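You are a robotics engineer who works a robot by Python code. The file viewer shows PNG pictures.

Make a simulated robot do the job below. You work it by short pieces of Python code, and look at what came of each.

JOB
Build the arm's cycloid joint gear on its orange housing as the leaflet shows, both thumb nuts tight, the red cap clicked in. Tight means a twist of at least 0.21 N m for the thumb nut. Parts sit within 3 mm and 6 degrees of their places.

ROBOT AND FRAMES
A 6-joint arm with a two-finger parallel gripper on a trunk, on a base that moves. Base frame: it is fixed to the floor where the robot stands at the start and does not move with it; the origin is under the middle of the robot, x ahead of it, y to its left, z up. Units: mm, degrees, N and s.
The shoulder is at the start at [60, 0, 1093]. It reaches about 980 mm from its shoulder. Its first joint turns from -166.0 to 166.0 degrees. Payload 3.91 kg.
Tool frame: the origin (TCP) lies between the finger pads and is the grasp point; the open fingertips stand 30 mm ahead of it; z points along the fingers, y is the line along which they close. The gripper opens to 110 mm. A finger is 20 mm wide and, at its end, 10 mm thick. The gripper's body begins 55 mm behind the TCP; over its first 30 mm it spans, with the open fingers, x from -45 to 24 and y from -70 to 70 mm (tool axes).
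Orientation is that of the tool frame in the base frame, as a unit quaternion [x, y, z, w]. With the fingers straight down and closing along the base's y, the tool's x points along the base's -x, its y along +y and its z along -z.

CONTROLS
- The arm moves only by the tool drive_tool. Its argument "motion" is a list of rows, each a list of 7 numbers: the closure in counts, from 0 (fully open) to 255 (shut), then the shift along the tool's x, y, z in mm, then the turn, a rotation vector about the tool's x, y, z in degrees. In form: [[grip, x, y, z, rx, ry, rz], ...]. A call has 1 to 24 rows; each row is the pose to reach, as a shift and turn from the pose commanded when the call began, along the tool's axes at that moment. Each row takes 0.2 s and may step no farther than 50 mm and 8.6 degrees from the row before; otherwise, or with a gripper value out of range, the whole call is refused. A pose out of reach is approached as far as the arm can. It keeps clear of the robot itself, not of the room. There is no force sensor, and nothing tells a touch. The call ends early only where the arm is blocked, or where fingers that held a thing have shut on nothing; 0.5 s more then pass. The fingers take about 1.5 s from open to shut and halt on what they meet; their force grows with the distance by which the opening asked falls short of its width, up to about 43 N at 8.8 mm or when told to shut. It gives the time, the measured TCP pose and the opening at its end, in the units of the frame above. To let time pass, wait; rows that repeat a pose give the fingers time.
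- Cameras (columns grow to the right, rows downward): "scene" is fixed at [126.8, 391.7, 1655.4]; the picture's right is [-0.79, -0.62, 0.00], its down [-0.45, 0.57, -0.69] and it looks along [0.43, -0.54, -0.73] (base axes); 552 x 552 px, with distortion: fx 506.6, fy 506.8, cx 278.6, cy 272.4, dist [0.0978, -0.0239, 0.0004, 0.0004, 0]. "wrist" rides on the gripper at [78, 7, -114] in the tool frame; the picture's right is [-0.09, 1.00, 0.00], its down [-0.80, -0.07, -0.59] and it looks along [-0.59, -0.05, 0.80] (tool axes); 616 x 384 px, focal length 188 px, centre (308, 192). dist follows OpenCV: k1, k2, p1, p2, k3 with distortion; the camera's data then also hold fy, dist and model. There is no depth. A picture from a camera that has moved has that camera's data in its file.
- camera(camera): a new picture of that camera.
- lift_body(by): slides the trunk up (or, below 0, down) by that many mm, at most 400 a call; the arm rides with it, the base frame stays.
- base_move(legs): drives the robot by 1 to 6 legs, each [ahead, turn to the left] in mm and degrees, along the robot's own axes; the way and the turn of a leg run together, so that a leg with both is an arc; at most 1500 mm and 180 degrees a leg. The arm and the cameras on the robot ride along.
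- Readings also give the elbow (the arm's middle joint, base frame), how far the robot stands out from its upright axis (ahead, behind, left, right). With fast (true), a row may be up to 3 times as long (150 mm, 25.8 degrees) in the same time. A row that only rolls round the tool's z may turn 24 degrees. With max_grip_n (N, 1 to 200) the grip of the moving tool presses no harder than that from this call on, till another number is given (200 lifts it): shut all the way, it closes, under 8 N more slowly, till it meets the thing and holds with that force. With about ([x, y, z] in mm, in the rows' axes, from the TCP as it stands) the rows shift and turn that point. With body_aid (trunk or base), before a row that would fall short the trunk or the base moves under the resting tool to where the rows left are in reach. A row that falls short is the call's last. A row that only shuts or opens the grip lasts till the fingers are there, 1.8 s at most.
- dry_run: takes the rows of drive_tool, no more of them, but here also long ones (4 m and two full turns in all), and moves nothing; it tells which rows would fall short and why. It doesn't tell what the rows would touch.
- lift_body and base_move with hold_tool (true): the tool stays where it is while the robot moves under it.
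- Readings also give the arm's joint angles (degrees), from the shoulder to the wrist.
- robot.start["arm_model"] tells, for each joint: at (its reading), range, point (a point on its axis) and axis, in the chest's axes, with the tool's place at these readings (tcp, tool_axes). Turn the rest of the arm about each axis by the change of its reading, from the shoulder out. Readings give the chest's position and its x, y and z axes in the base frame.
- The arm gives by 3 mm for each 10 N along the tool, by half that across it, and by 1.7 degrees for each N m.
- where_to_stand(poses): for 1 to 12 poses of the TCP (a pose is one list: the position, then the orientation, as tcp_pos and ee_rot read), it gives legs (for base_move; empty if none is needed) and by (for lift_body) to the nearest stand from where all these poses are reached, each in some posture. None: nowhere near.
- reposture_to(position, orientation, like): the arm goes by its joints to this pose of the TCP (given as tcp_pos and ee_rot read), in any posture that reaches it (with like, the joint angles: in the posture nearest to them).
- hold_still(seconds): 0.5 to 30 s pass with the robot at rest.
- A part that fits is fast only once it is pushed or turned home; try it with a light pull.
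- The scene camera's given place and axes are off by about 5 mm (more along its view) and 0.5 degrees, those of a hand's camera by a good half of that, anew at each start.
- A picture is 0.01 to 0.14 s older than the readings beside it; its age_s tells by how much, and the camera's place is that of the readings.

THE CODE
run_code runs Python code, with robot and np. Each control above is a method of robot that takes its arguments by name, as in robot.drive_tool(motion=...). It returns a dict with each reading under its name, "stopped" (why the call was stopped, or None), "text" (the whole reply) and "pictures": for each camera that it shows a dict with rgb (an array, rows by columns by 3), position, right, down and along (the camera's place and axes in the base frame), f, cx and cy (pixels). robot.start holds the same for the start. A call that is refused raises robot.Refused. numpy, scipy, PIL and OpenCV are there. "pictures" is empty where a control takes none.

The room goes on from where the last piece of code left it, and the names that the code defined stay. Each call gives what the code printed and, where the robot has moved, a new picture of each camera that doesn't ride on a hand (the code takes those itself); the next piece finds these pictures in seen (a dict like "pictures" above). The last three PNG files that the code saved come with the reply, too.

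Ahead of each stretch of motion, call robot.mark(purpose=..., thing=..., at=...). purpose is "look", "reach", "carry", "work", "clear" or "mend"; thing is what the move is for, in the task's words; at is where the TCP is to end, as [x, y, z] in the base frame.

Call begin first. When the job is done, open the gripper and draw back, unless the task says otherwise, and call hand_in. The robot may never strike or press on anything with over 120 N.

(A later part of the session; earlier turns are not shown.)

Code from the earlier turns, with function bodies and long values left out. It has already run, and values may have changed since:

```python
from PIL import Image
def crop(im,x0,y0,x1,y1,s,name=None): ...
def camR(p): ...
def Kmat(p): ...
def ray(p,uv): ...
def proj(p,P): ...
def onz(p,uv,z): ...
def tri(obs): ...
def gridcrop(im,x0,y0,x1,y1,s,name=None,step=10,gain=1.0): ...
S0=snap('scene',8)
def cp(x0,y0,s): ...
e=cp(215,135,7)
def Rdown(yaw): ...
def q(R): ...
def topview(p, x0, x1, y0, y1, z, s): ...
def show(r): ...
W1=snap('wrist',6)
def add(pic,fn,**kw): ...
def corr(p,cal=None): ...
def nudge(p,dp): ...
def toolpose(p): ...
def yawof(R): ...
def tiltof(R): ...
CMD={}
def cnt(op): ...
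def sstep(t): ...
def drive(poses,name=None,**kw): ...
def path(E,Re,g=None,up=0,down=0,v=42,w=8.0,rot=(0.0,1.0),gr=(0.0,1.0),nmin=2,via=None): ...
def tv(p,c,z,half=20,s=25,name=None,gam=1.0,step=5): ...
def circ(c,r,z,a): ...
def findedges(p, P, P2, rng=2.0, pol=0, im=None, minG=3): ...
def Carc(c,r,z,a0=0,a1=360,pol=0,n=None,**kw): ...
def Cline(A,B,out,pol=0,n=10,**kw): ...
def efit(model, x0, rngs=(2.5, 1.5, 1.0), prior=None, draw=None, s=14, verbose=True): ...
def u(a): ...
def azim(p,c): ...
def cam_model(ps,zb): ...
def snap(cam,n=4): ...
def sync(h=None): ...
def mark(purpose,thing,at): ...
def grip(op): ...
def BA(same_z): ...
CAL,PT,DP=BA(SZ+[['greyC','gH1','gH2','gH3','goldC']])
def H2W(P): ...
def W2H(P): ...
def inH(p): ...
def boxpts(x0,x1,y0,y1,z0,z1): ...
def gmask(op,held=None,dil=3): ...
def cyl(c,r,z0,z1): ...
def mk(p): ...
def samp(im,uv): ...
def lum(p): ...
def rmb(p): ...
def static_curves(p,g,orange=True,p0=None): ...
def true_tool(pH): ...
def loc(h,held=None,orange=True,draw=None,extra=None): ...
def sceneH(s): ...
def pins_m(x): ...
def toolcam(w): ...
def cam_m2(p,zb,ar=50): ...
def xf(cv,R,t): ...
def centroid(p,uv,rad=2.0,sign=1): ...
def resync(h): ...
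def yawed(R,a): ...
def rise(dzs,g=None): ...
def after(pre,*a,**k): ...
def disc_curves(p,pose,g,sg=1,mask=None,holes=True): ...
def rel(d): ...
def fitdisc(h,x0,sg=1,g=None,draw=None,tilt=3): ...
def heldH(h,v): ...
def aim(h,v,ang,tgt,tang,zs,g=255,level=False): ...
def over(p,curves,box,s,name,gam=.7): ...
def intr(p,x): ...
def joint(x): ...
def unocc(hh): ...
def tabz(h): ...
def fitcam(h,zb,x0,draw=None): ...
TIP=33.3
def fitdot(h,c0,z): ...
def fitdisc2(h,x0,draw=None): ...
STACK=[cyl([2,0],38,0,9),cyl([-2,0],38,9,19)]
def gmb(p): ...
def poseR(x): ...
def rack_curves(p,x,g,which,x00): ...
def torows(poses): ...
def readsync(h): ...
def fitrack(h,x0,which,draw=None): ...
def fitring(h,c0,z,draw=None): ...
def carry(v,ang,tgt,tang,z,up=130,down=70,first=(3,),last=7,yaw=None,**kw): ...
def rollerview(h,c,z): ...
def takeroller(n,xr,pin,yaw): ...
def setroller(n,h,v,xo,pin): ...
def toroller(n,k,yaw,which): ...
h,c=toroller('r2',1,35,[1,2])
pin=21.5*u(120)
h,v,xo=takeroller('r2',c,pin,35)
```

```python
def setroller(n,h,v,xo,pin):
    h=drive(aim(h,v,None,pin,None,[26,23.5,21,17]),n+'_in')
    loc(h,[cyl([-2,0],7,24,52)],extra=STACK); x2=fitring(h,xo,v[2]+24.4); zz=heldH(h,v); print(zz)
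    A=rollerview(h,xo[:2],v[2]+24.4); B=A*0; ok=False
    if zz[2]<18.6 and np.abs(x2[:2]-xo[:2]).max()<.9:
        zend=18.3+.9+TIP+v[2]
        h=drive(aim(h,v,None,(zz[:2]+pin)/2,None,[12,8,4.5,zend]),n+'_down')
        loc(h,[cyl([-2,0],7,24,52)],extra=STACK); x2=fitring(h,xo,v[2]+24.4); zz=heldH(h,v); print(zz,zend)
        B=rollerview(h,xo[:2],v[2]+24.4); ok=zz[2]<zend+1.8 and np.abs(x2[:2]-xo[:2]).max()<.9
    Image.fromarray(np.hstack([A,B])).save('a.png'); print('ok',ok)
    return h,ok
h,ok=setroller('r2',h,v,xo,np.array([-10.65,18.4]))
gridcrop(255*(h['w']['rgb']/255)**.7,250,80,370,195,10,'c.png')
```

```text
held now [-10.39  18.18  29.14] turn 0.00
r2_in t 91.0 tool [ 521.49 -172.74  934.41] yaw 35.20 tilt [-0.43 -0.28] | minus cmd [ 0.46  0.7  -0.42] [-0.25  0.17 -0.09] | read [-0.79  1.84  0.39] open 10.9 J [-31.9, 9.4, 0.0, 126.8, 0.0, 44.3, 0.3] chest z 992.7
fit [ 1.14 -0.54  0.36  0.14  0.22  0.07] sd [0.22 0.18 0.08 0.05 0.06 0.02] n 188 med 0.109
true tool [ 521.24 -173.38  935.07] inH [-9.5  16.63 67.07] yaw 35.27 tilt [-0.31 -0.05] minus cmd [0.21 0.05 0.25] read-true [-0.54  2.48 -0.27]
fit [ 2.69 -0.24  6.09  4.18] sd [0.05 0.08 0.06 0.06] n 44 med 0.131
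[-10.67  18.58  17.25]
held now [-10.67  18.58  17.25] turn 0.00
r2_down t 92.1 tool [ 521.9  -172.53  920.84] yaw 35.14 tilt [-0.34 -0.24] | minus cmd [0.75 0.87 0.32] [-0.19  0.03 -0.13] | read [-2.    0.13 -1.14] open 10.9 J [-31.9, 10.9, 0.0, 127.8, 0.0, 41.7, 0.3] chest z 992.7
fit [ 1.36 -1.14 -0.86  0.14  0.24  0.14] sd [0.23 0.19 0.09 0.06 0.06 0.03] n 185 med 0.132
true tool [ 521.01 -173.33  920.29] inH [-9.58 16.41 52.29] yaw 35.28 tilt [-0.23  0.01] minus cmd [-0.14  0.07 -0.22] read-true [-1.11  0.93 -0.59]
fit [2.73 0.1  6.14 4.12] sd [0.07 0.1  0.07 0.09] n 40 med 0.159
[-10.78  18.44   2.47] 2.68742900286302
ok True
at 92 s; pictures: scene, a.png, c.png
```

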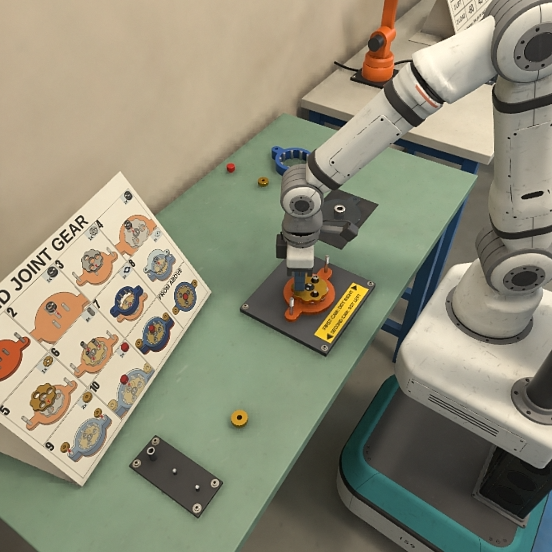

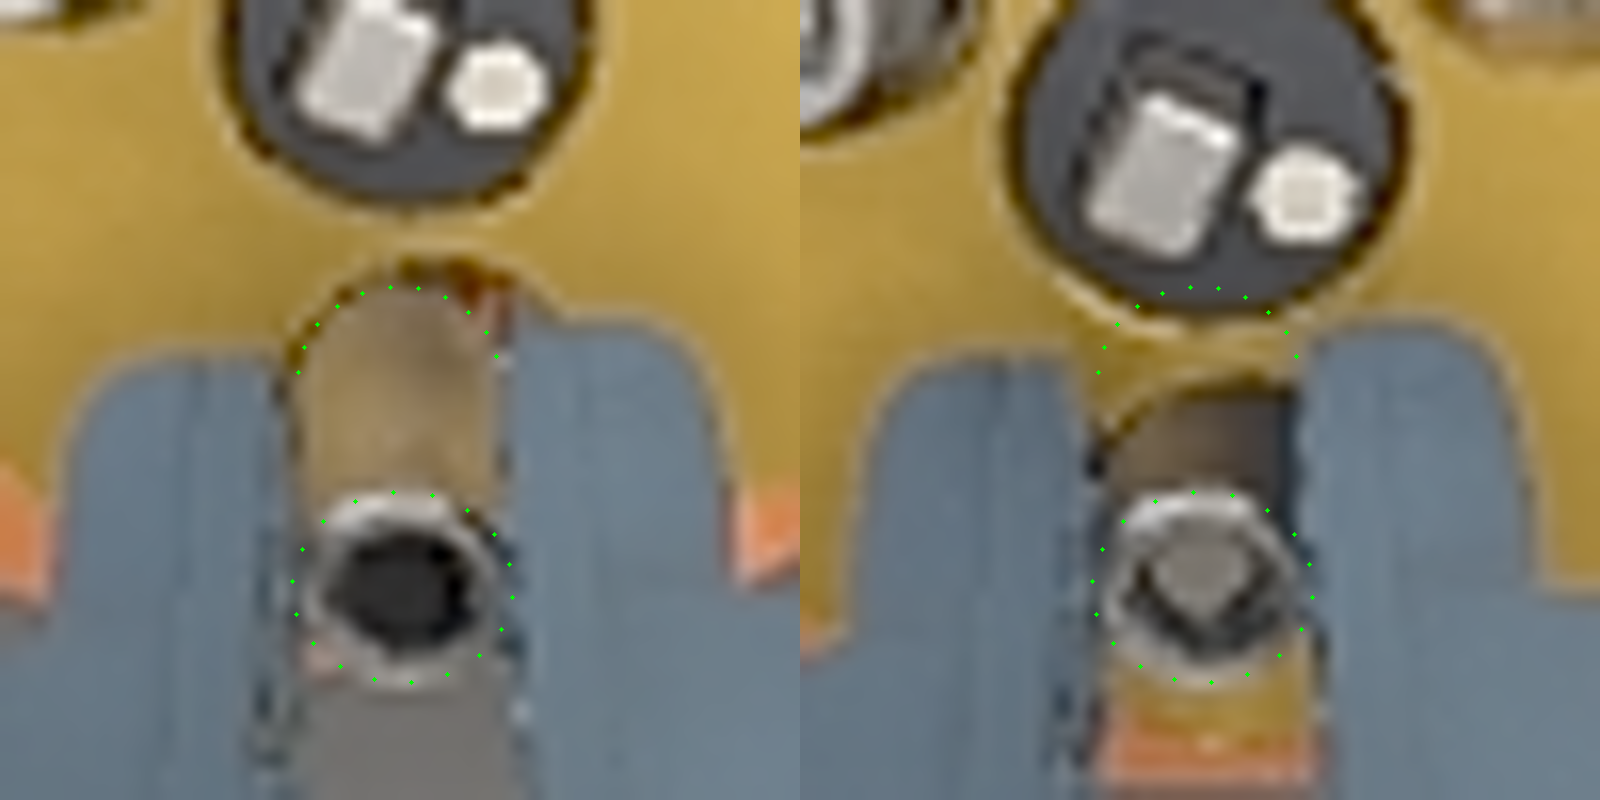

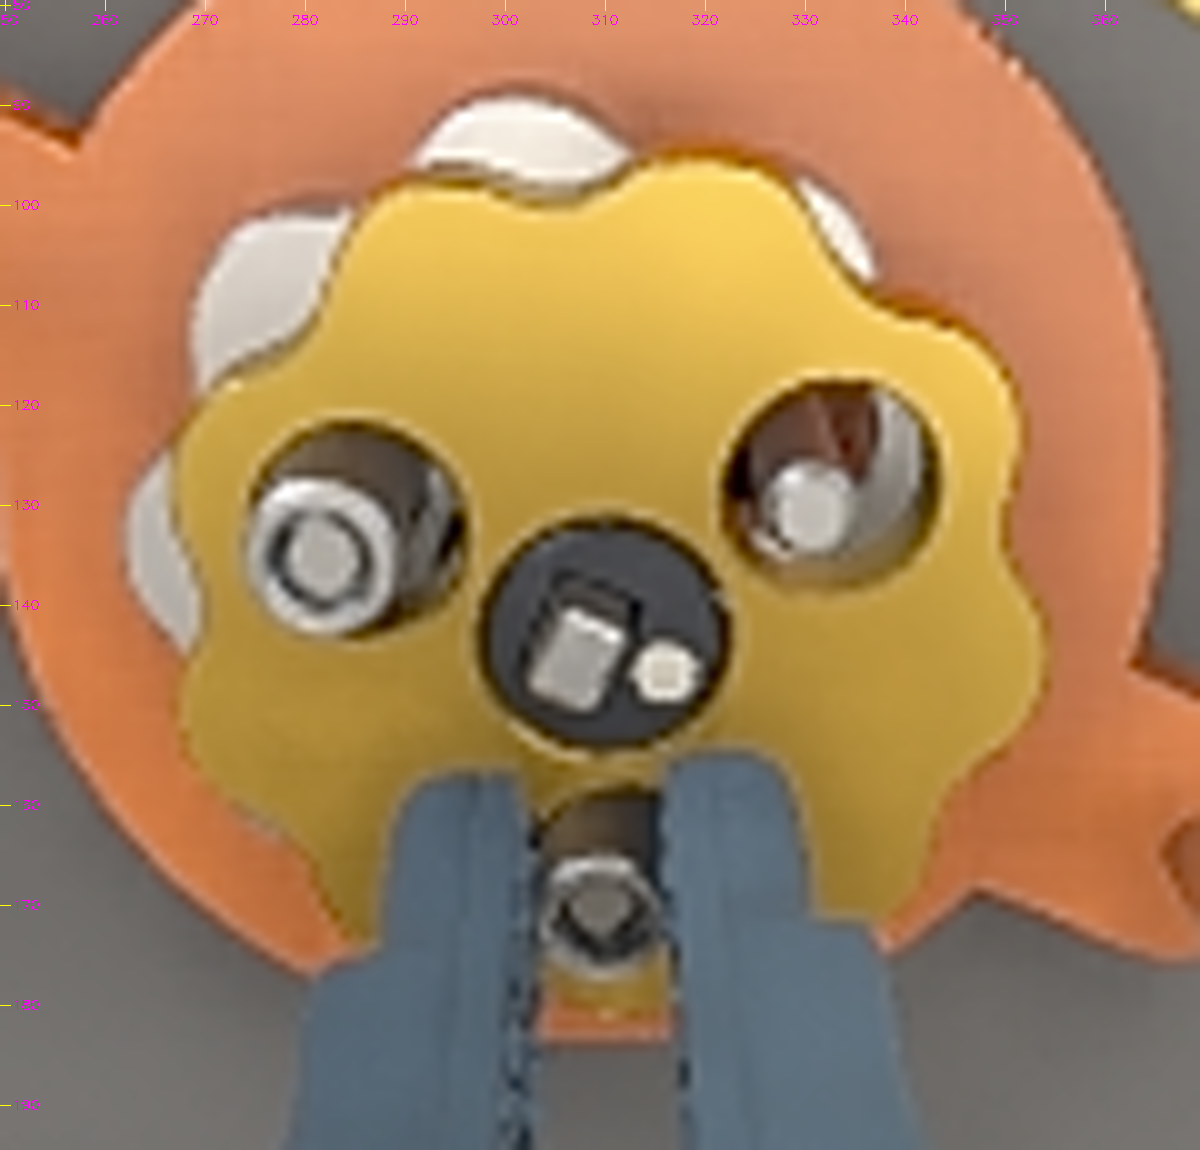

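```python
h,c=toroller('r3',2,-15,[2])
print(-((2*h['r']['tcp_pos'][2]+h['p'][2])/3-878.6))
crop(h['w']['rgb'],0,0,616,384,2.5,'w.png')
```

```text
None t 92.9 tool [ 521.97 -172.44  920.61] yaw 35.14 tilt [-0.36 -0.25] | minus cmd [0.83 0.96 0.1 ] [-0.2   0.05 -0.13] | read [-1.97  0.14 -1.11] open 18.7 J [-31.9, 10.9, 0.0, 127.8, 0.0, 41.7, 0.3] chest z 992.7
r3_hover t 96.2 tool [504.65 238.72 919.29] yaw -15.49 tilt [-0.01 -0.22] | minus cmd [1.63 0.68 0.29] [-0.22  0.01 -0.49] | read [-1.75  0.38 -0.99] open 25.0 J [-61.4, 51.9, 0.0, 57.3, -0.2, 70.9, 80.5] chest z 992.7
fit [-83.68 -32.89 -41.31  20.26   1.26  -0.09] sd [0.1  0.17 0.14 0.11 0.24 0.14] n 136 med 0.135
(np.float64(139.75353612737763), np.float64(-1.0), np.float64(-2.0)) [  0.75  -1.73 -40.48]
r3_at t 97.2 tool [503.77 236.74 904.66] yaw -15.36 tilt [ 0.07 -0.14] | minus cmd [2.01 0.16 0.34] [-0.14 -0.07 -0.36] | read [-1.37  0.26 -0.36] open 22.2 J [-61.4, 52.2, 0.0, 59.0, -0.2, 68.9, 80.4] chest z 992.7
fit [-84.06 -30.81 -27.04  20.31   1.23  -0.16] sd [0.09 0.11 0.11 0.08 0.11 0.13] n 120 med 0.129
[  0.34   0.42 -26.13]
-25.819188258917507
at 97 s; pictures: scene, d.png, w.png
```

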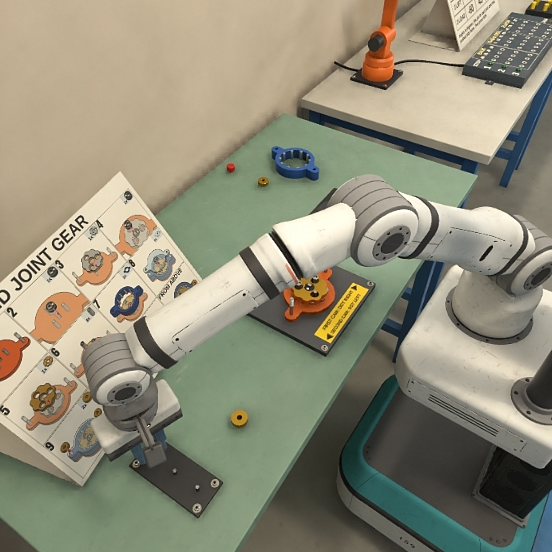

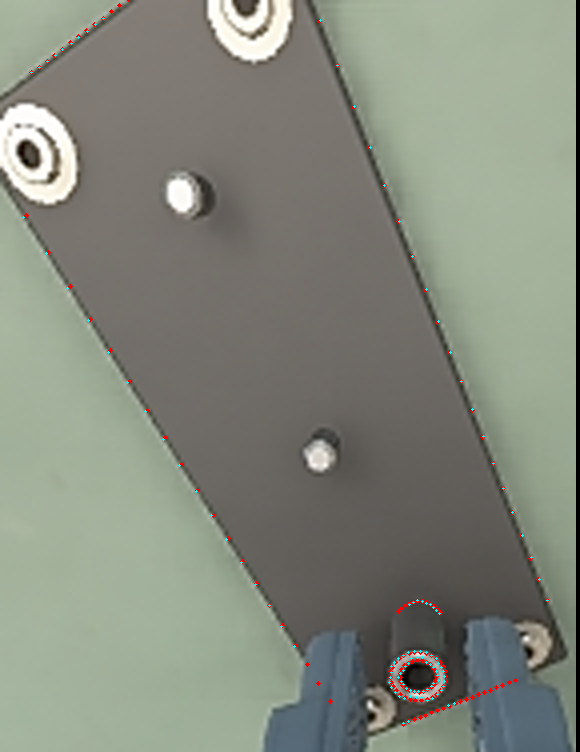

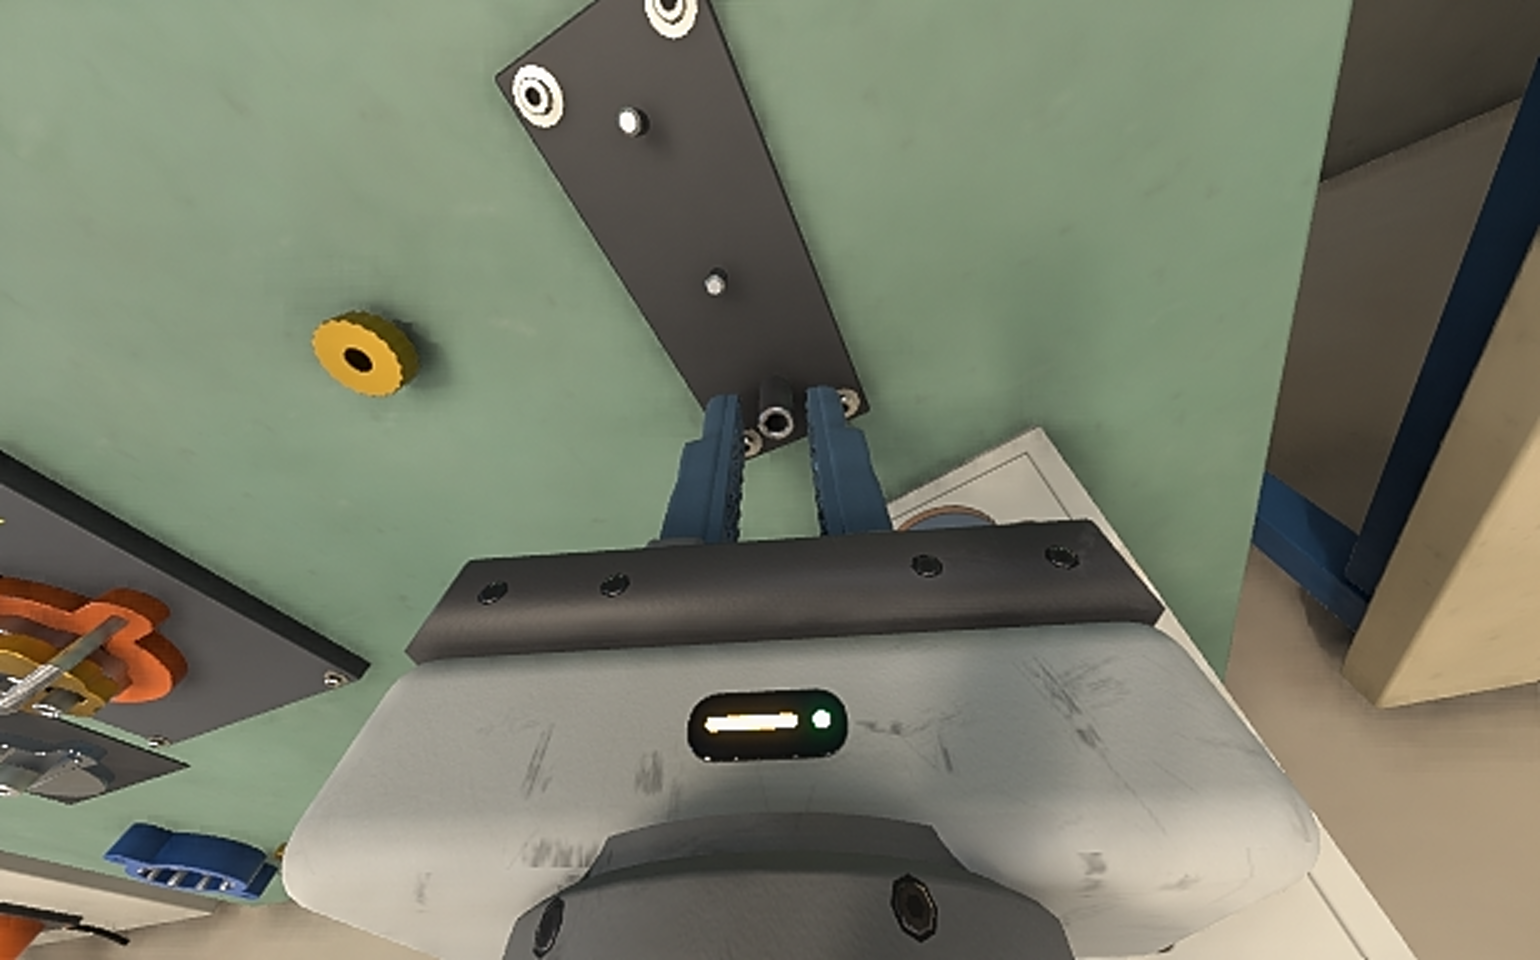

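```python
pin=21.5*u(240); c[2]=-26.0
h,v,xo=takeroller('r3',c,pin,-15)
gridcrop(255*(h['w']['rgb']/255)**.7,250,100,370,215,10,'c.png')
```

```text
r3_grip t 98.5 tool [504.1  236.99 904.45] yaw -15.35 tilt [ 0.03 -0.22] | minus cmd [2.34 0.41 0.13] [-0.22 -0.03 -0.35] | read [-1.4   0.41 -0.35] open 10.9 J [-61.4, 52.4, 0.0, 58.7, -0.1, 69.1, 80.4] chest z 992.7
fit [ 0.56 -0.42  6.18  4.02] sd [0.1  0.13 0.11 0.12] n 46 med 0.201
[(-420, 34, 39), (-420, 34, 48), (-420, 34, 62), (-417, 34, 83), (-386, 30, 108), (-348, 25, 119), (-308, 20, 126), (-269, 15, 131), (-229, 9, 134), (-189, 4, 135), (-148, -1, 135), (-108, -6, 133), (-69, -12, 129), (-30, -17, 118), (-12, -19, 97), (-11, -19, 85), (-11, -19, 78)]
r3_over t 102.9 tool [ 483.71 -174.98  945.43] yaw -15.16 tilt [ 0.1  -0.22] | minus cmd [-1.87 -0.32 -0.97] [-0.22 -0.1  -0.16] | read [0.19 0.48 0.97] open 10.9 J [-35.1, 4.2, 0.0, 131.3, -0.3, 44.5, 54.1] chest z 992.7
fit [-0.71  0.37  0.17  0.09 -0.04  0.02] sd [0.23 0.19 0.12 0.06 0.06 0.02] n 212 med 0.102
true tool [ 484.21 -174.28  945.73] inH [-11.84 -20.33  77.73] yaw -15.14 tilt [ 0.19 -0.26] minus cmd [-1.38  0.38 -0.67] read-true [-0.31 -0.22  0.67]
fit [ 0.5  -0.07  6.07  4.42] sd [0.11 0.13 0.12 0.12] n 40 med 0.203
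[-11.01 -19.81  27.34]
at 103 s; pictures: scene, a.png, b.png, c.png
```

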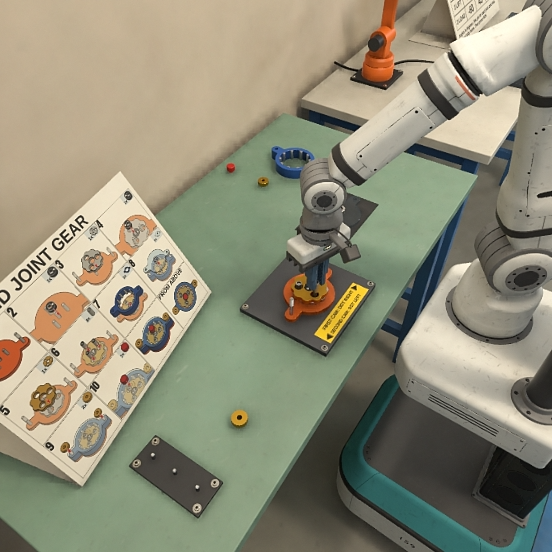

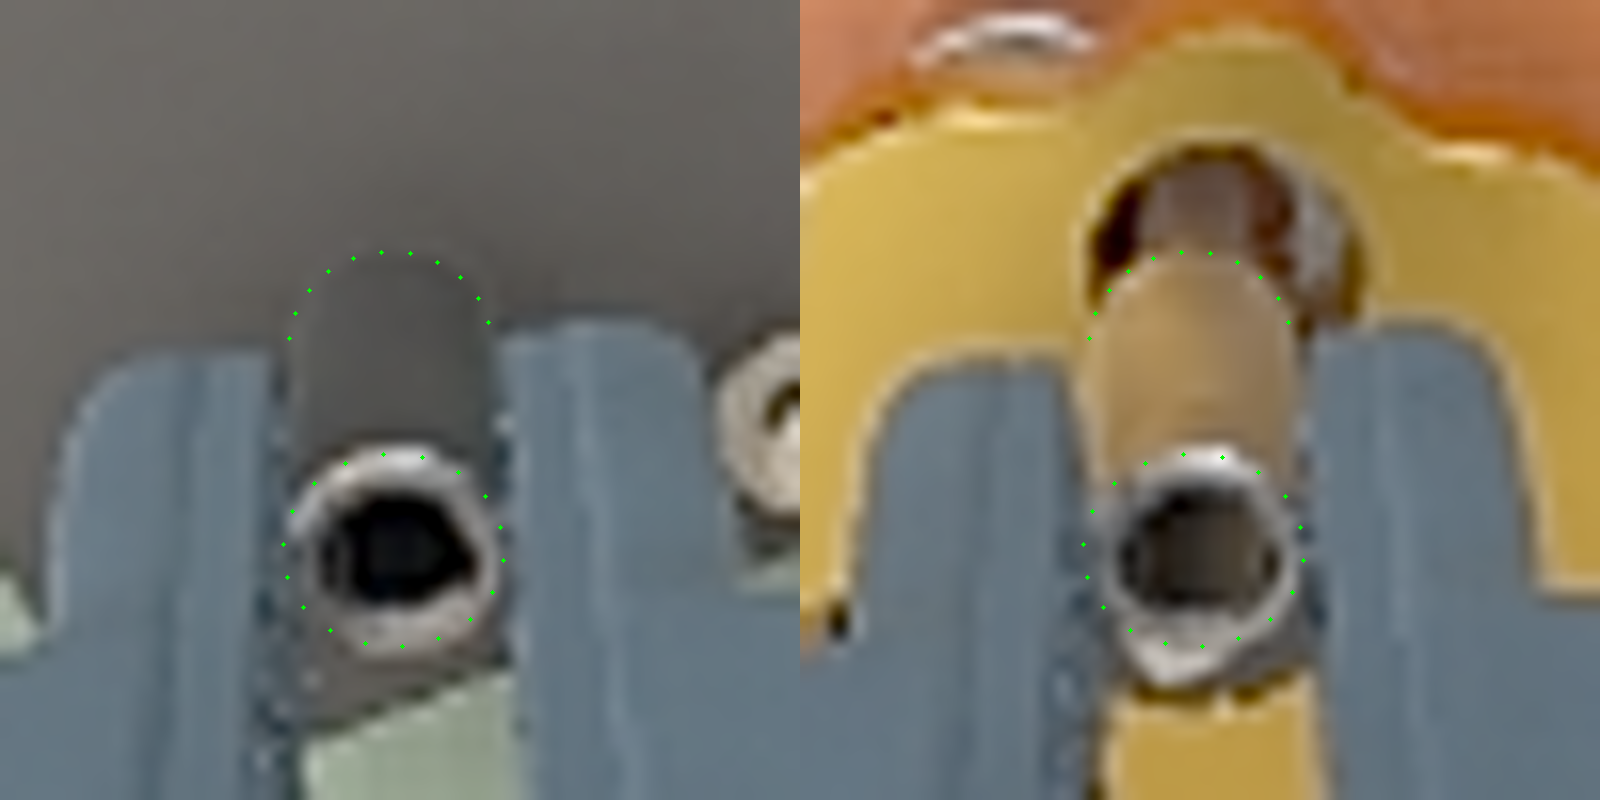

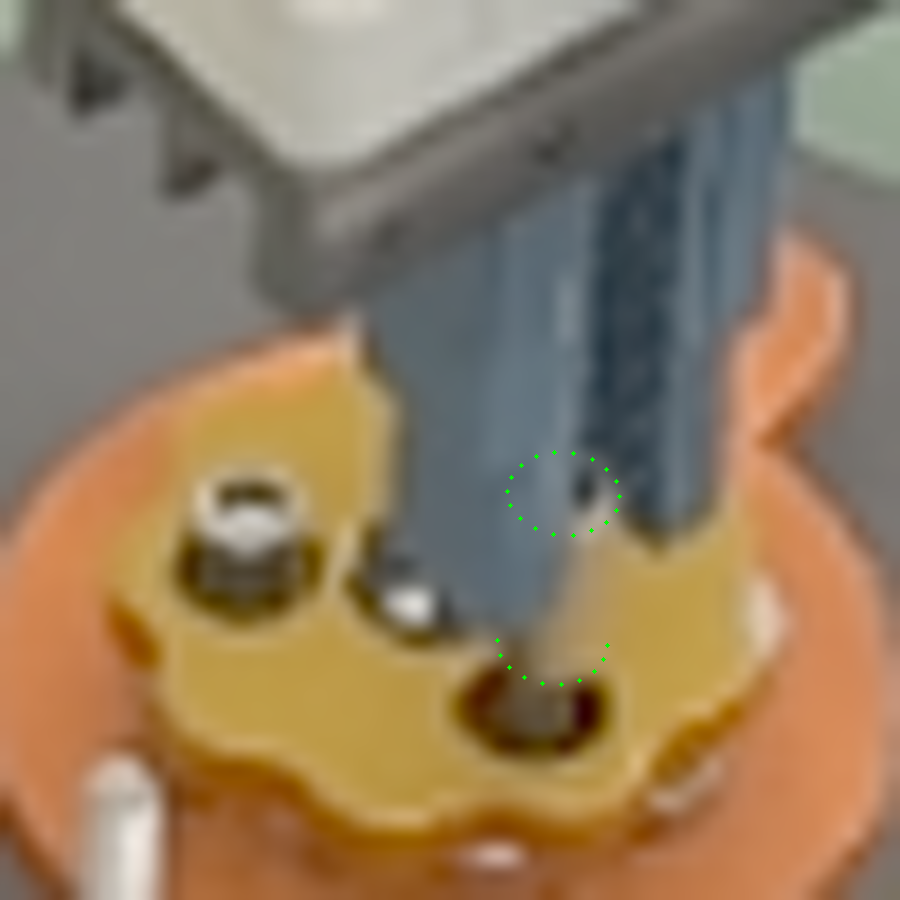

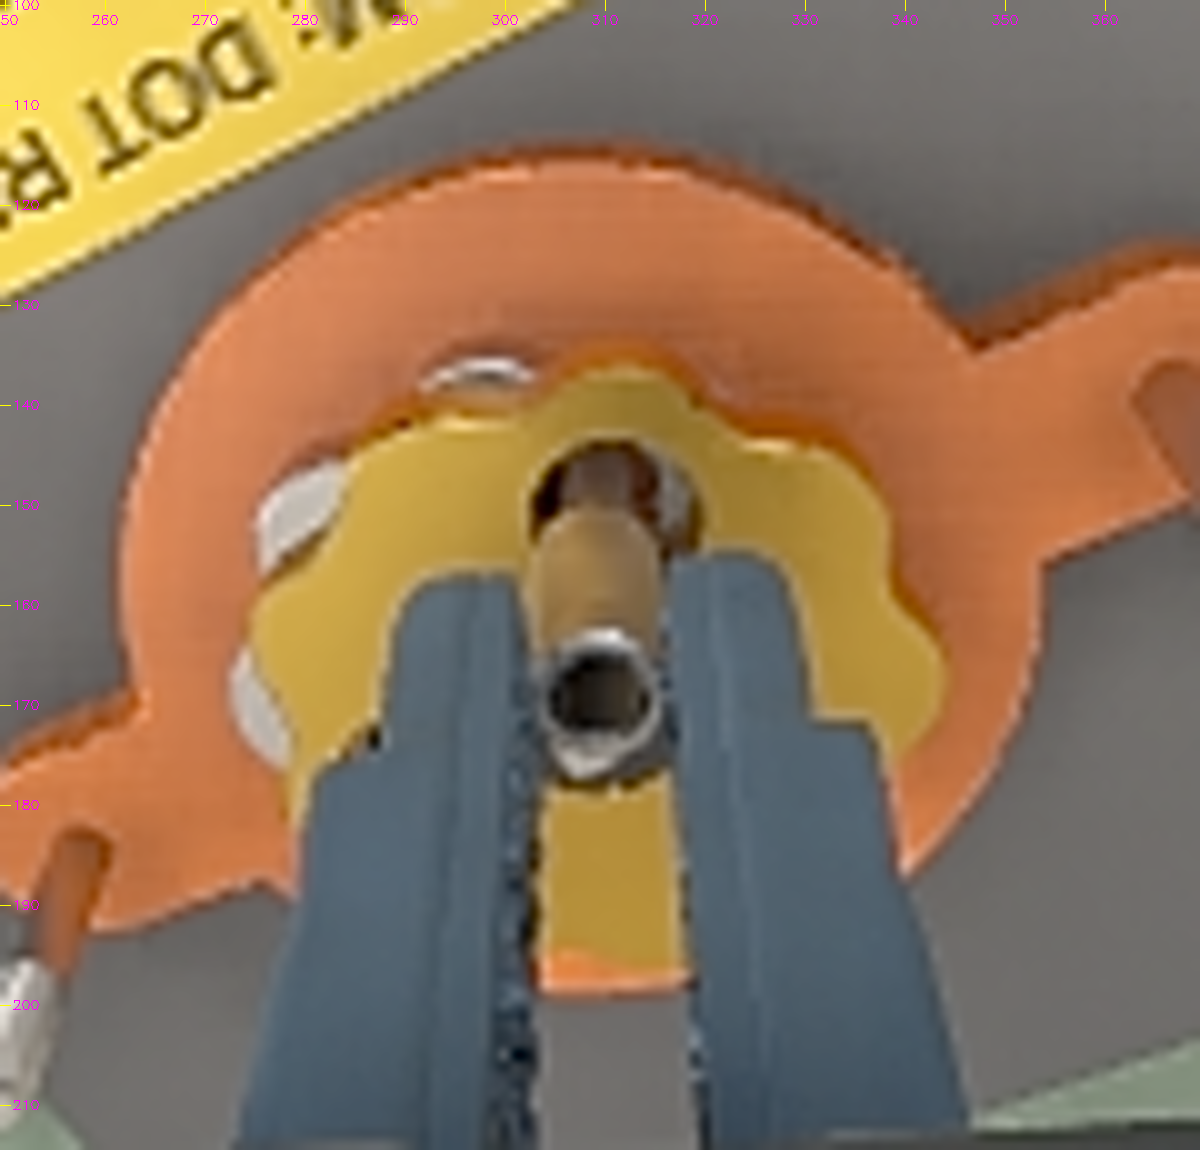

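```python
v[1]=-.15; xo[1]=-.15
h,ok=setroller('r3',h,v,xo,np.array([-10.7,-18.85]))
gridcrop(255*(h['w']['rgb']/255)**.7,250,100,370,215,10,'c.png')
Sc=corr(S0); p1=corr(nudge(W1,DP['W1']))
for z in (870,872,874): 
    E1,E2=onz(Sc,e(432,95),z),onz(Sc,e(696,240),z); print(z,E1,E2,np.linalg.norm(E1-E2),(E1+E2)/2,np.degrees(np.arctan2(*(E1-E2)[1::-1])))
Image.fromarray(np.hstack([tv(Sc,(808,-538),872,90,5,step=20),tv(p1,(808,-538),872,90,5,step=20)])).save('b.png')
```

```text
held now [-11.27 -19.72  27.34] turn 0.00
r3_in t 104.2 tool [ 486.55 -174.92  936.12] yaw -15.05 tilt [ 0.04 -0.16] | minus cmd [ 1.42 -0.15  0.73] [0.09 0.15 0.09] | read [-1.35  0.72  1.58] open 10.9 J [-34.9, 5.5, 0.0, 131.8, -0.3, 42.8, 53.8] chest z 992.7
fit [-0.27 -0.99 -0.6   0.07  0.01 -0.06] sd [0.18 0.16 0.09 0.05 0.05 0.02] n 208 med 0.090
true tool [ 485.65 -174.79  935.61] inH [-11.2  -18.95  67.61] yaw -15.12 tilt [ 0.11 -0.15] minus cmd [ 0.52 -0.03  0.22] read-true [-0.45  0.59  2.09]
fit [ 0.15 -0.59  5.89  4.34] sd [0.09 0.12 0.1  0.1 ] n 42 med 0.186
[-10.73 -18.39  17.22]
held now [-10.73 -18.39  17.22] turn 0.00
r3_down t 105.5 tool [ 486.08 -174.08  920.57] yaw -15.20 tilt [ 0.04 -0.25] | minus cmd [0.66 0.74 0.07] [-0.1   0.07 -0.09] | read [-1.38 -1.32  1.33] open 10.9 J [-34.9, 7.1, 0.0, 132.8, -0.3, 40.2, 53.9] chest z 992.7
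fit [ 1.13 -0.79  0.56  0.03  0.12  0.1 ] sd [0.22 0.23 0.12 0.08 0.06 0.02] n 201 med 0.120
true tool [ 485.48 -174.91  921.09] inH [-11.1  -19.13  53.09] yaw -15.11 tilt [ 0.06 -0.13] minus cmd [ 0.05 -0.08  0.6 ] read-true [-0.78 -0.49  0.81]
fit [ 0.33 -0.47  6.11  4.41] sd [0.2  0.22 0.22 0.19] n 48 med 0.344
[-10.65 -18.62   2.7 ] 2.1000000000000014
ok True
870 [ 876.46 -546.23  870.  ] [ 740.94 -532.26  870.  ] 136.24005172464555 [ 808.7  -539.24  870.  ] -5.887223084616957
872 [ 874.55 -543.82  872.  ] [ 739.37 -529.89  872.  ] 135.88831997584228 [ 806.96 -536.86  872.  ] -5.887223084616981
874 [ 872.63 -541.42  874.  ] [ 737.81 -527.52  874.  ] 135.53658822703875 [ 805.22 -534.47  874.  ] -5.887223084616967
at 105 s; pictures: scene, a.png, c.png, b.png
```

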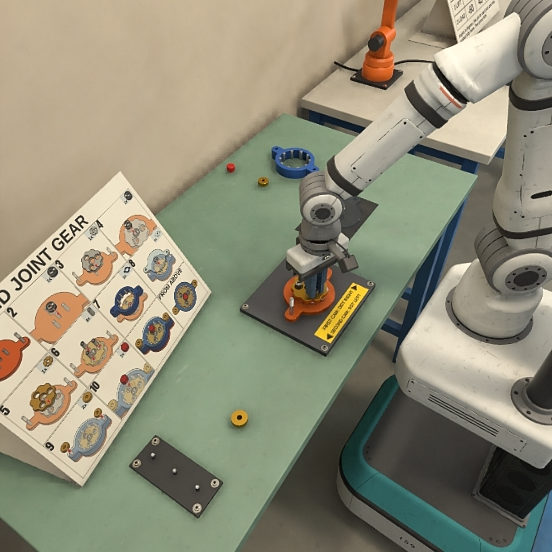

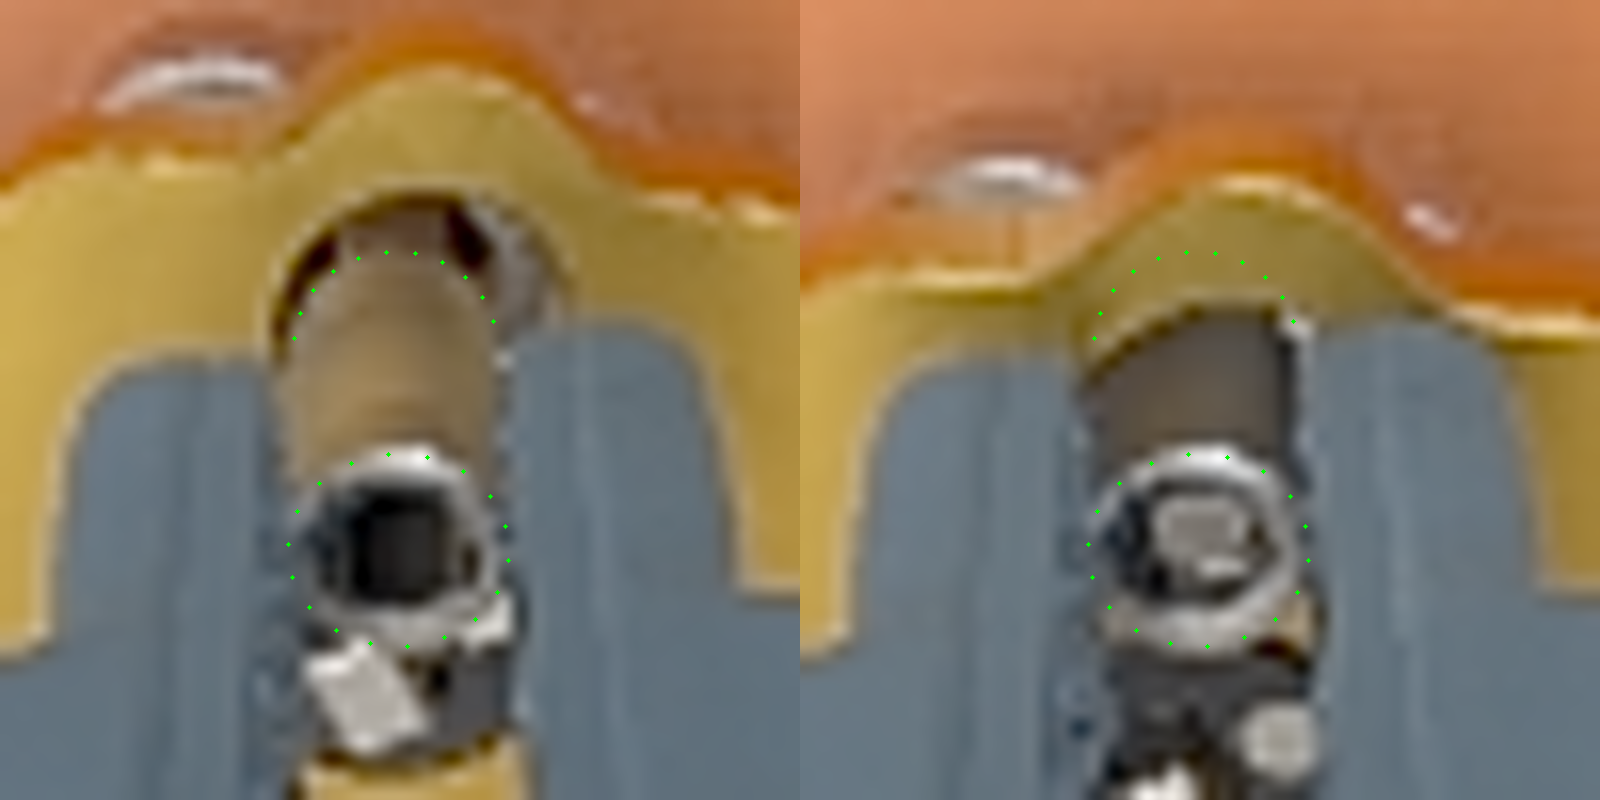

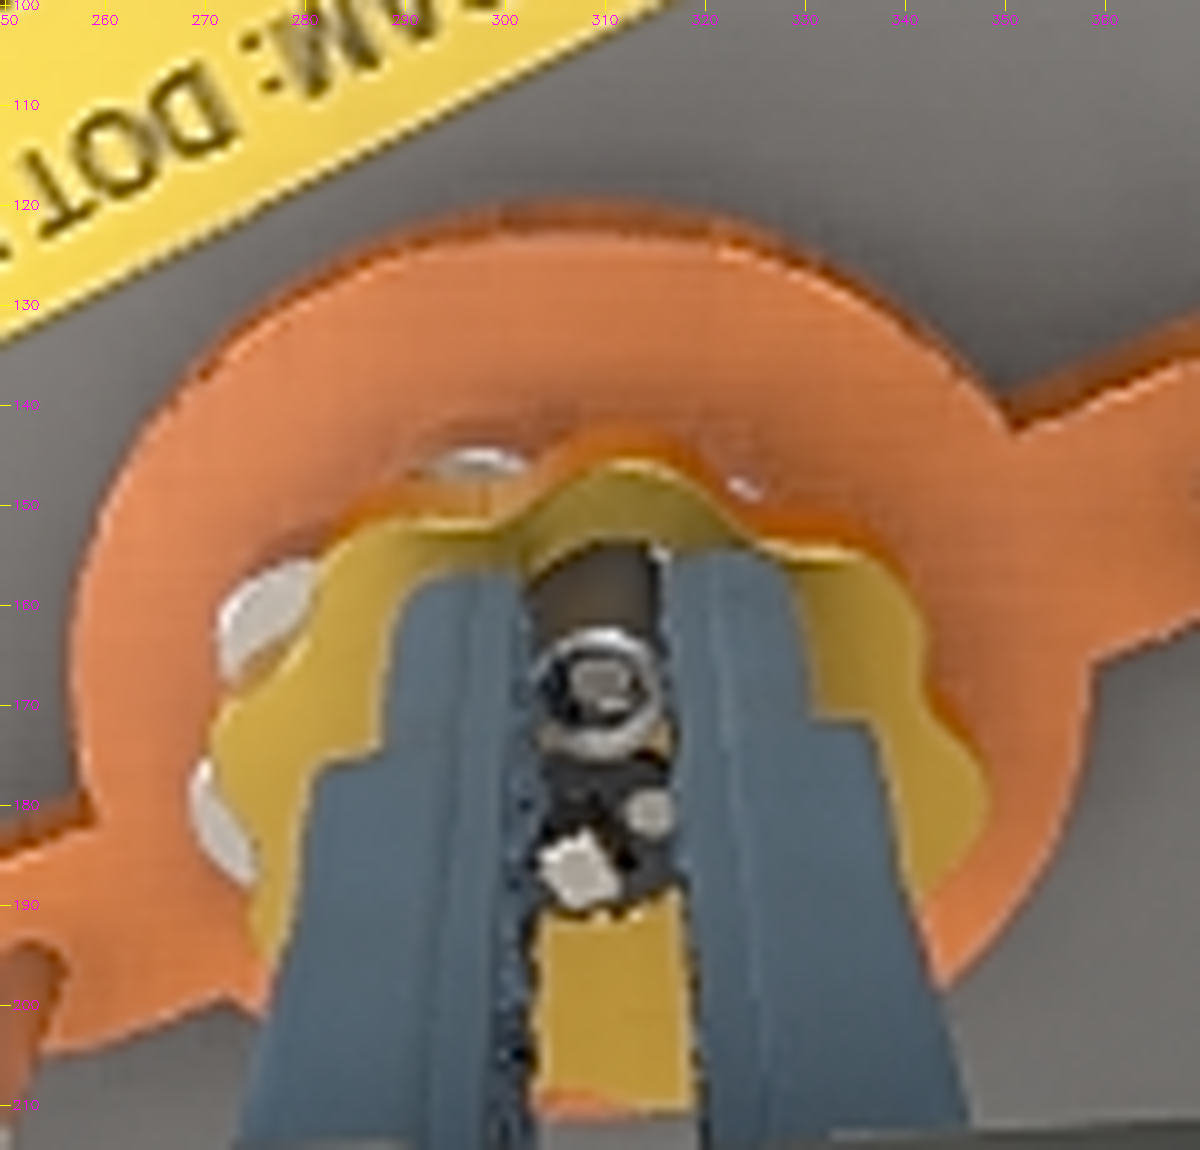

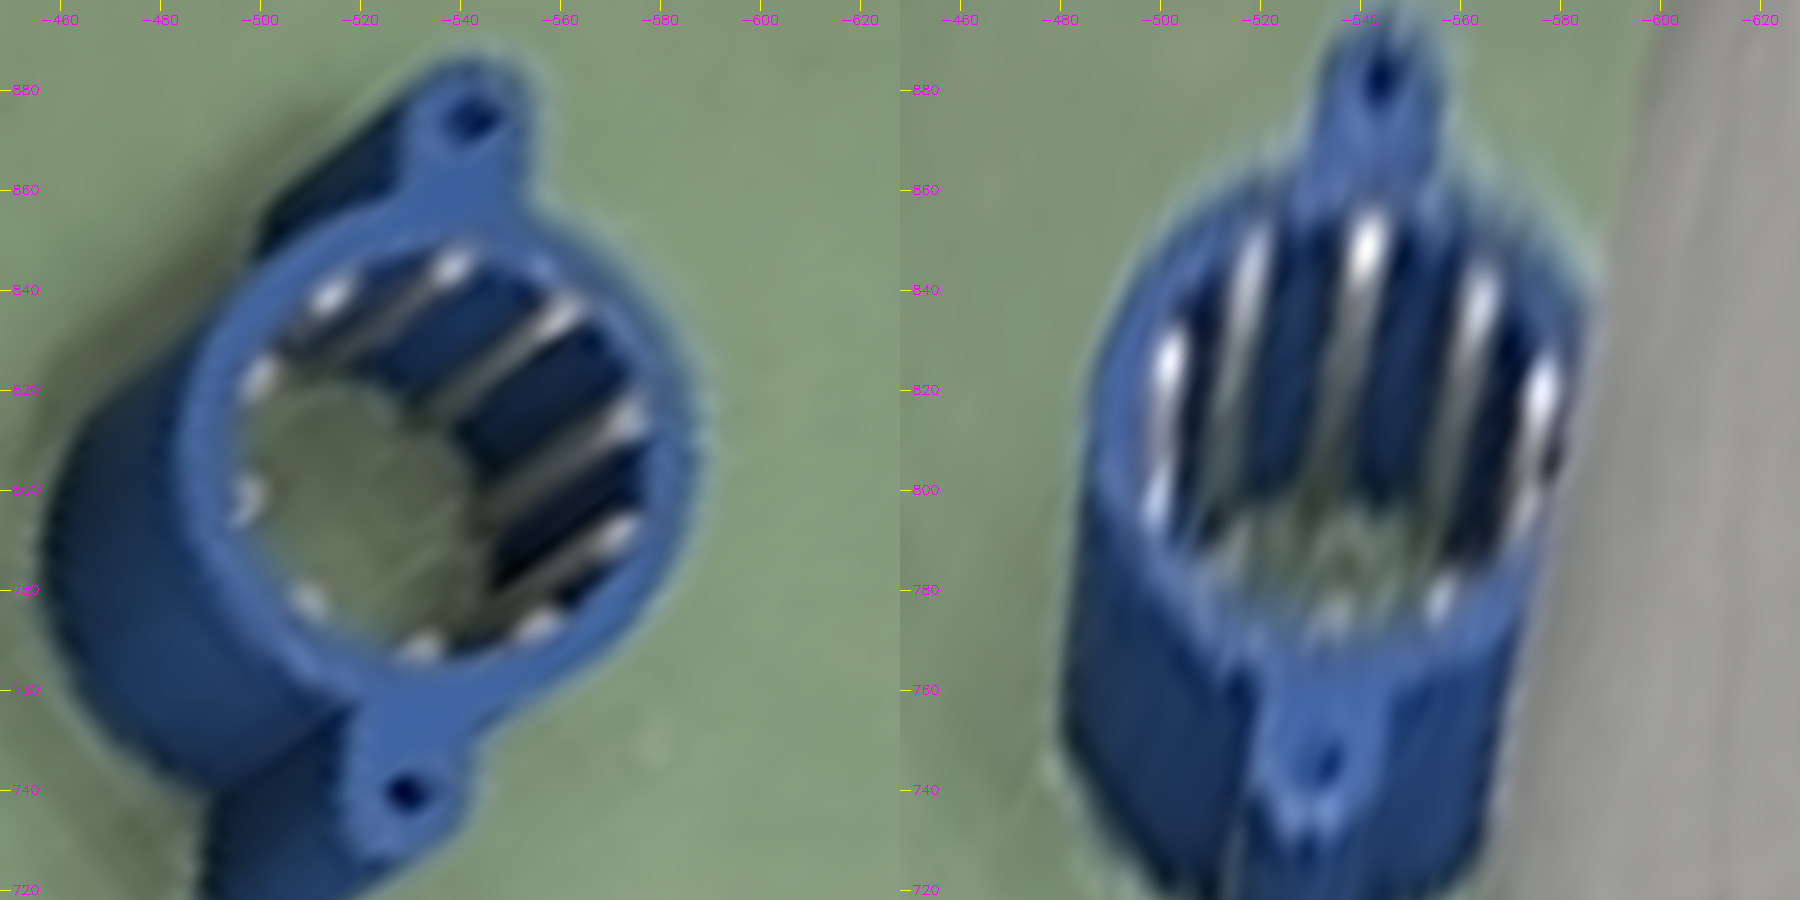

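```python
mark('clear','roller',CMD['p']+[0,0,10]); drive(grip(19))
rc_=np.array([807.5,-537])
mark('reach','blue ring',np.r_[rc_,884])
h=drive(after(rise([10]),np.r_[rc_-1.6*u(-6),918],Rdown(-5.9),0,up=70,down=60,rot=(.05,.95),gr=(.12,.65)),'b_hover')
gridcrop(h['w']['rgb'],210,50,410,225,7,'a.png')
gridcrop(255*(h['s']['rgb']/255)**.7,275,250,345,325,14,'b.png')
```

```text
None t 106.0 tool [ 486.13 -174.03  920.25] yaw -15.20 tilt [ 0.01 -0.28] | minus cmd [ 0.71  0.8  -0.25] [-0.13  0.1  -0.08] | read [-1.43 -1.37  1.35] open 19.0 J [-34.9, 7.1, 0.0, 132.8, -0.3, 40.2, 53.9] chest z 992.7
b_hover t 109.4 tool [ 806.3  -537.63  917.65] yaw -6.06 tilt [-0.13  0.31] | minus cmd [ 0.39 -0.8  -0.35] [ 0.31  0.13 -0.16] | read [-0.8   0.63  0.25] open 109.9 J [17.1, 38.5, 0.0, 82.6, 0.2, 59.1, -7.6] chest z 992.7
at 109 s; pictures: scene, a.png, b.png
```

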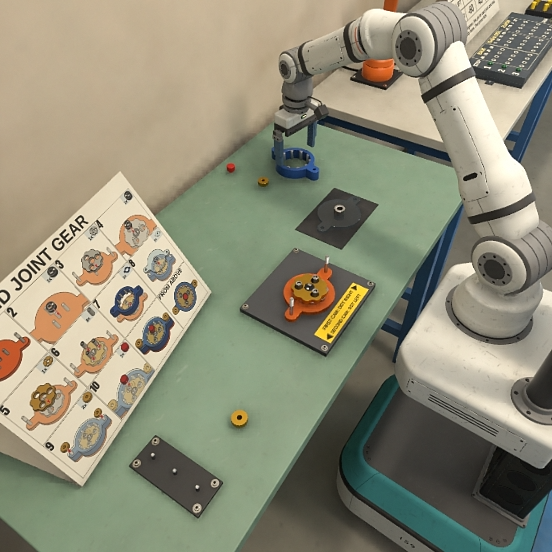

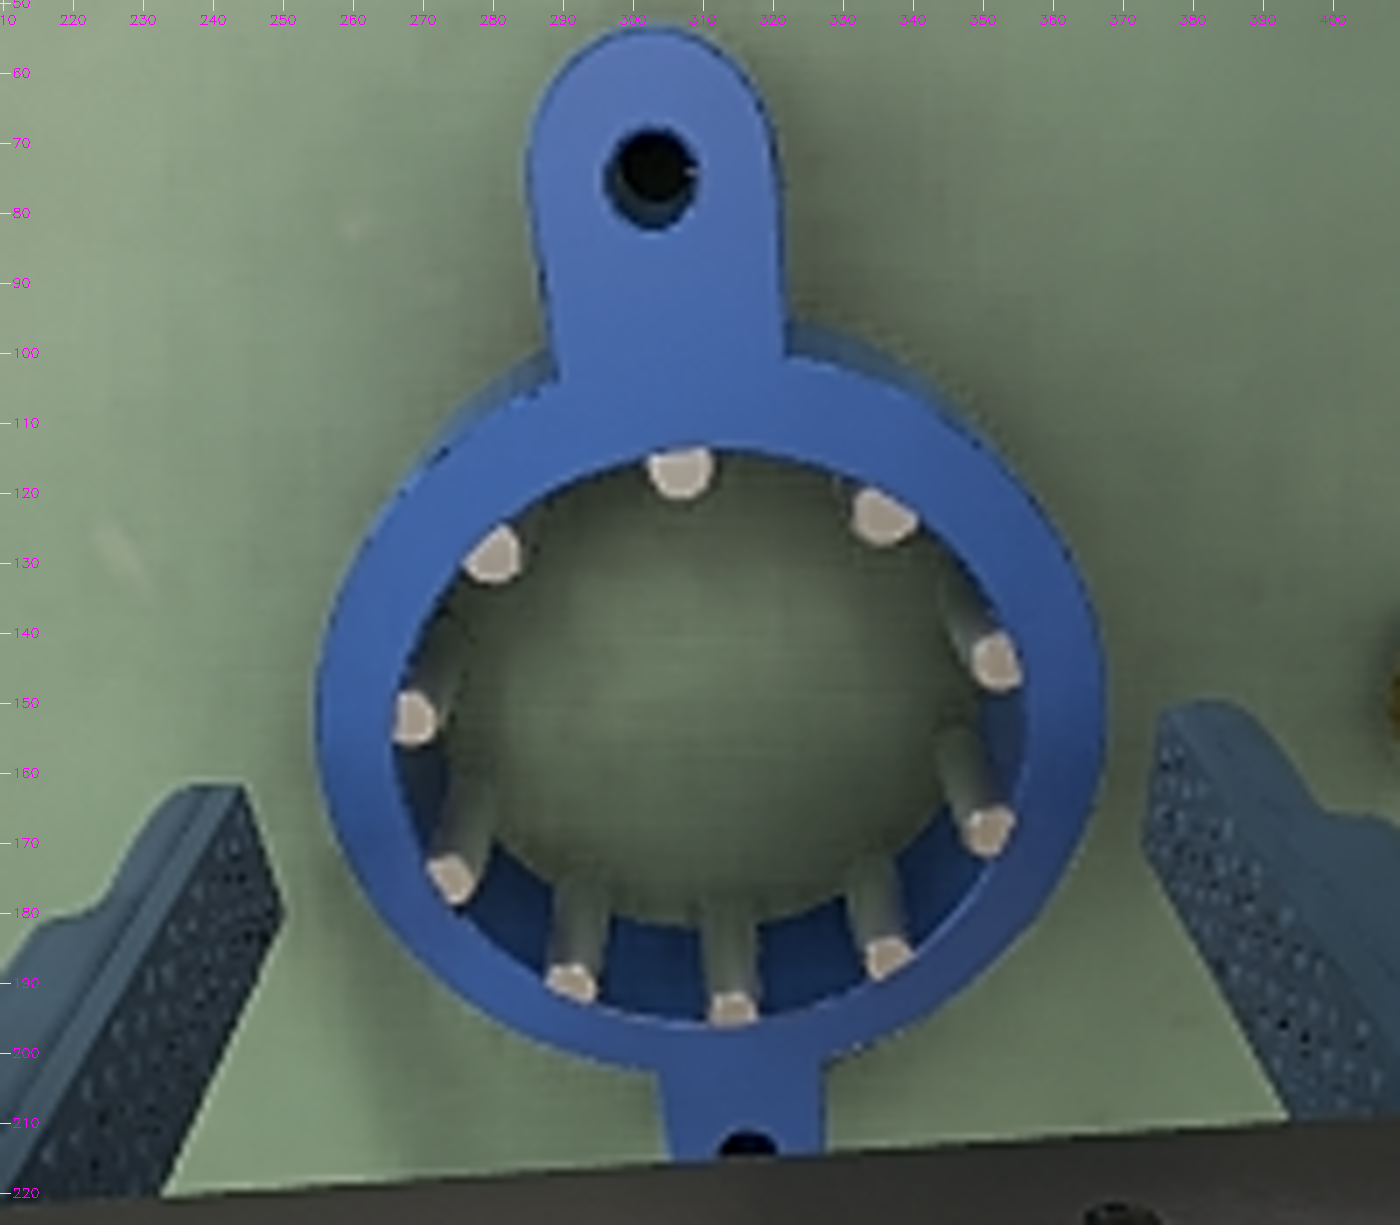

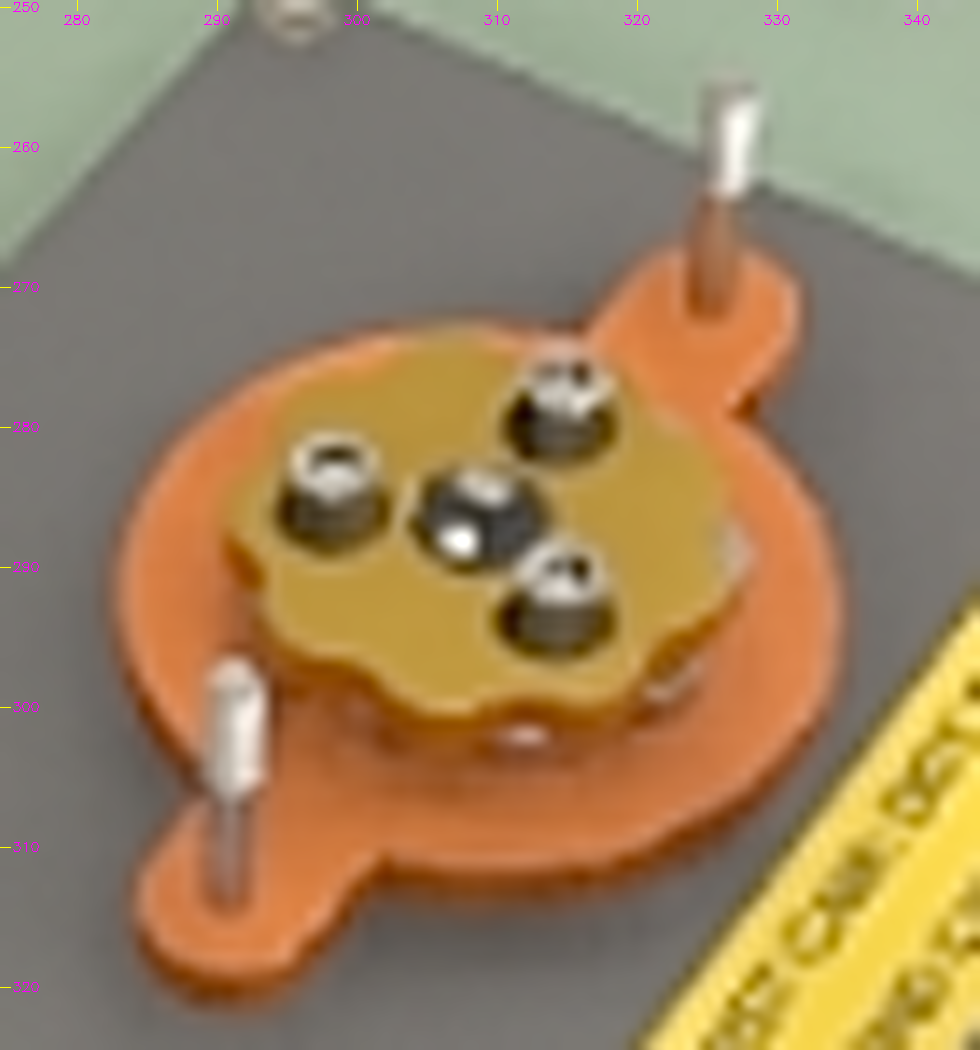

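```python
RG=dict(R=52,ri=42,er=13,rh=4.7,pc=40,pr=4,hh=25)
def ring_curves(p,x,g,bottom=True):
    m=mk(p); im=rmb(p); k=dict(mask=m,im=im,minG=10)
    L=[Carc([0,0],g['R'],0,18,140,1,30,**k),Carc([0,0],g['R'],0,220,342,1,30,**k),Carc([-68,0],g['er'],0,90,270,1,20,**k),Cline([-66,g['er'],0],[-57,g['er'],0],[0,1,0],1,5,**k),Cline([-66,-g['er'],0],[-57,-g['er'],0],[0,-1,0],1,5,**k),
       Cline([66,g['er'],0],[54,g['er'],0],[0,1,0],1,6,**k),Cline([66,-g['er'],0],[54,-g['er'],0],[0,-1,0],1,6,**k),Carc([-68,0],g['rh'],0,0,360,-1,24,**k)]
    for a in range(0,360,36):
        L+=[Carc([0,0],g['ri'],0,a+9,a+27,-1,5,**k),Carc(g['pc']*u(a),g['pr'],-.2,a+100,a+260,-1,8,mask=m,minG=10)]
        if bottom and (a<70 or a>280): L.append(Carc([0,0],g['ri'],-g['hh'],a+10,a+26,-1,5,mask=m,minG=10,w=.5))
    return [(p,xf(cv,poseR(x),np.array(x[:3]))) for cv in L]
tc=toolcam(h['w']); tc['occ']=gmask(h['r']['opening'],dil=2); GK=list(RG)
xb=efit(lambda x:ring_curves(tc,x[:6],dict(zip(GK,x[6:]))),[1.6,1.5,-46,0,0,0]+[RG[k] for k in GK],rngs=(4,2,1,1),prior=[9,9,9,9,.5,.5]+[3]*7,draw='a.png')
RG=dict(zip(GK,xb[6:])); print(tabz(h))
```

```text
fit [  2.34   1.32 -44.75   0.41  -0.24  -0.24  51.94  41.19  12.95   4.22  39.91   3.68  25.39] sd [0.03 0.01 0.08 0.02 0.05 0.07 0.03 0.02 0.02 0.02 0.08 0.06 0.15] n 271 med 0.076
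-70.61819068037596
at 109 s; pictures: a.png
```

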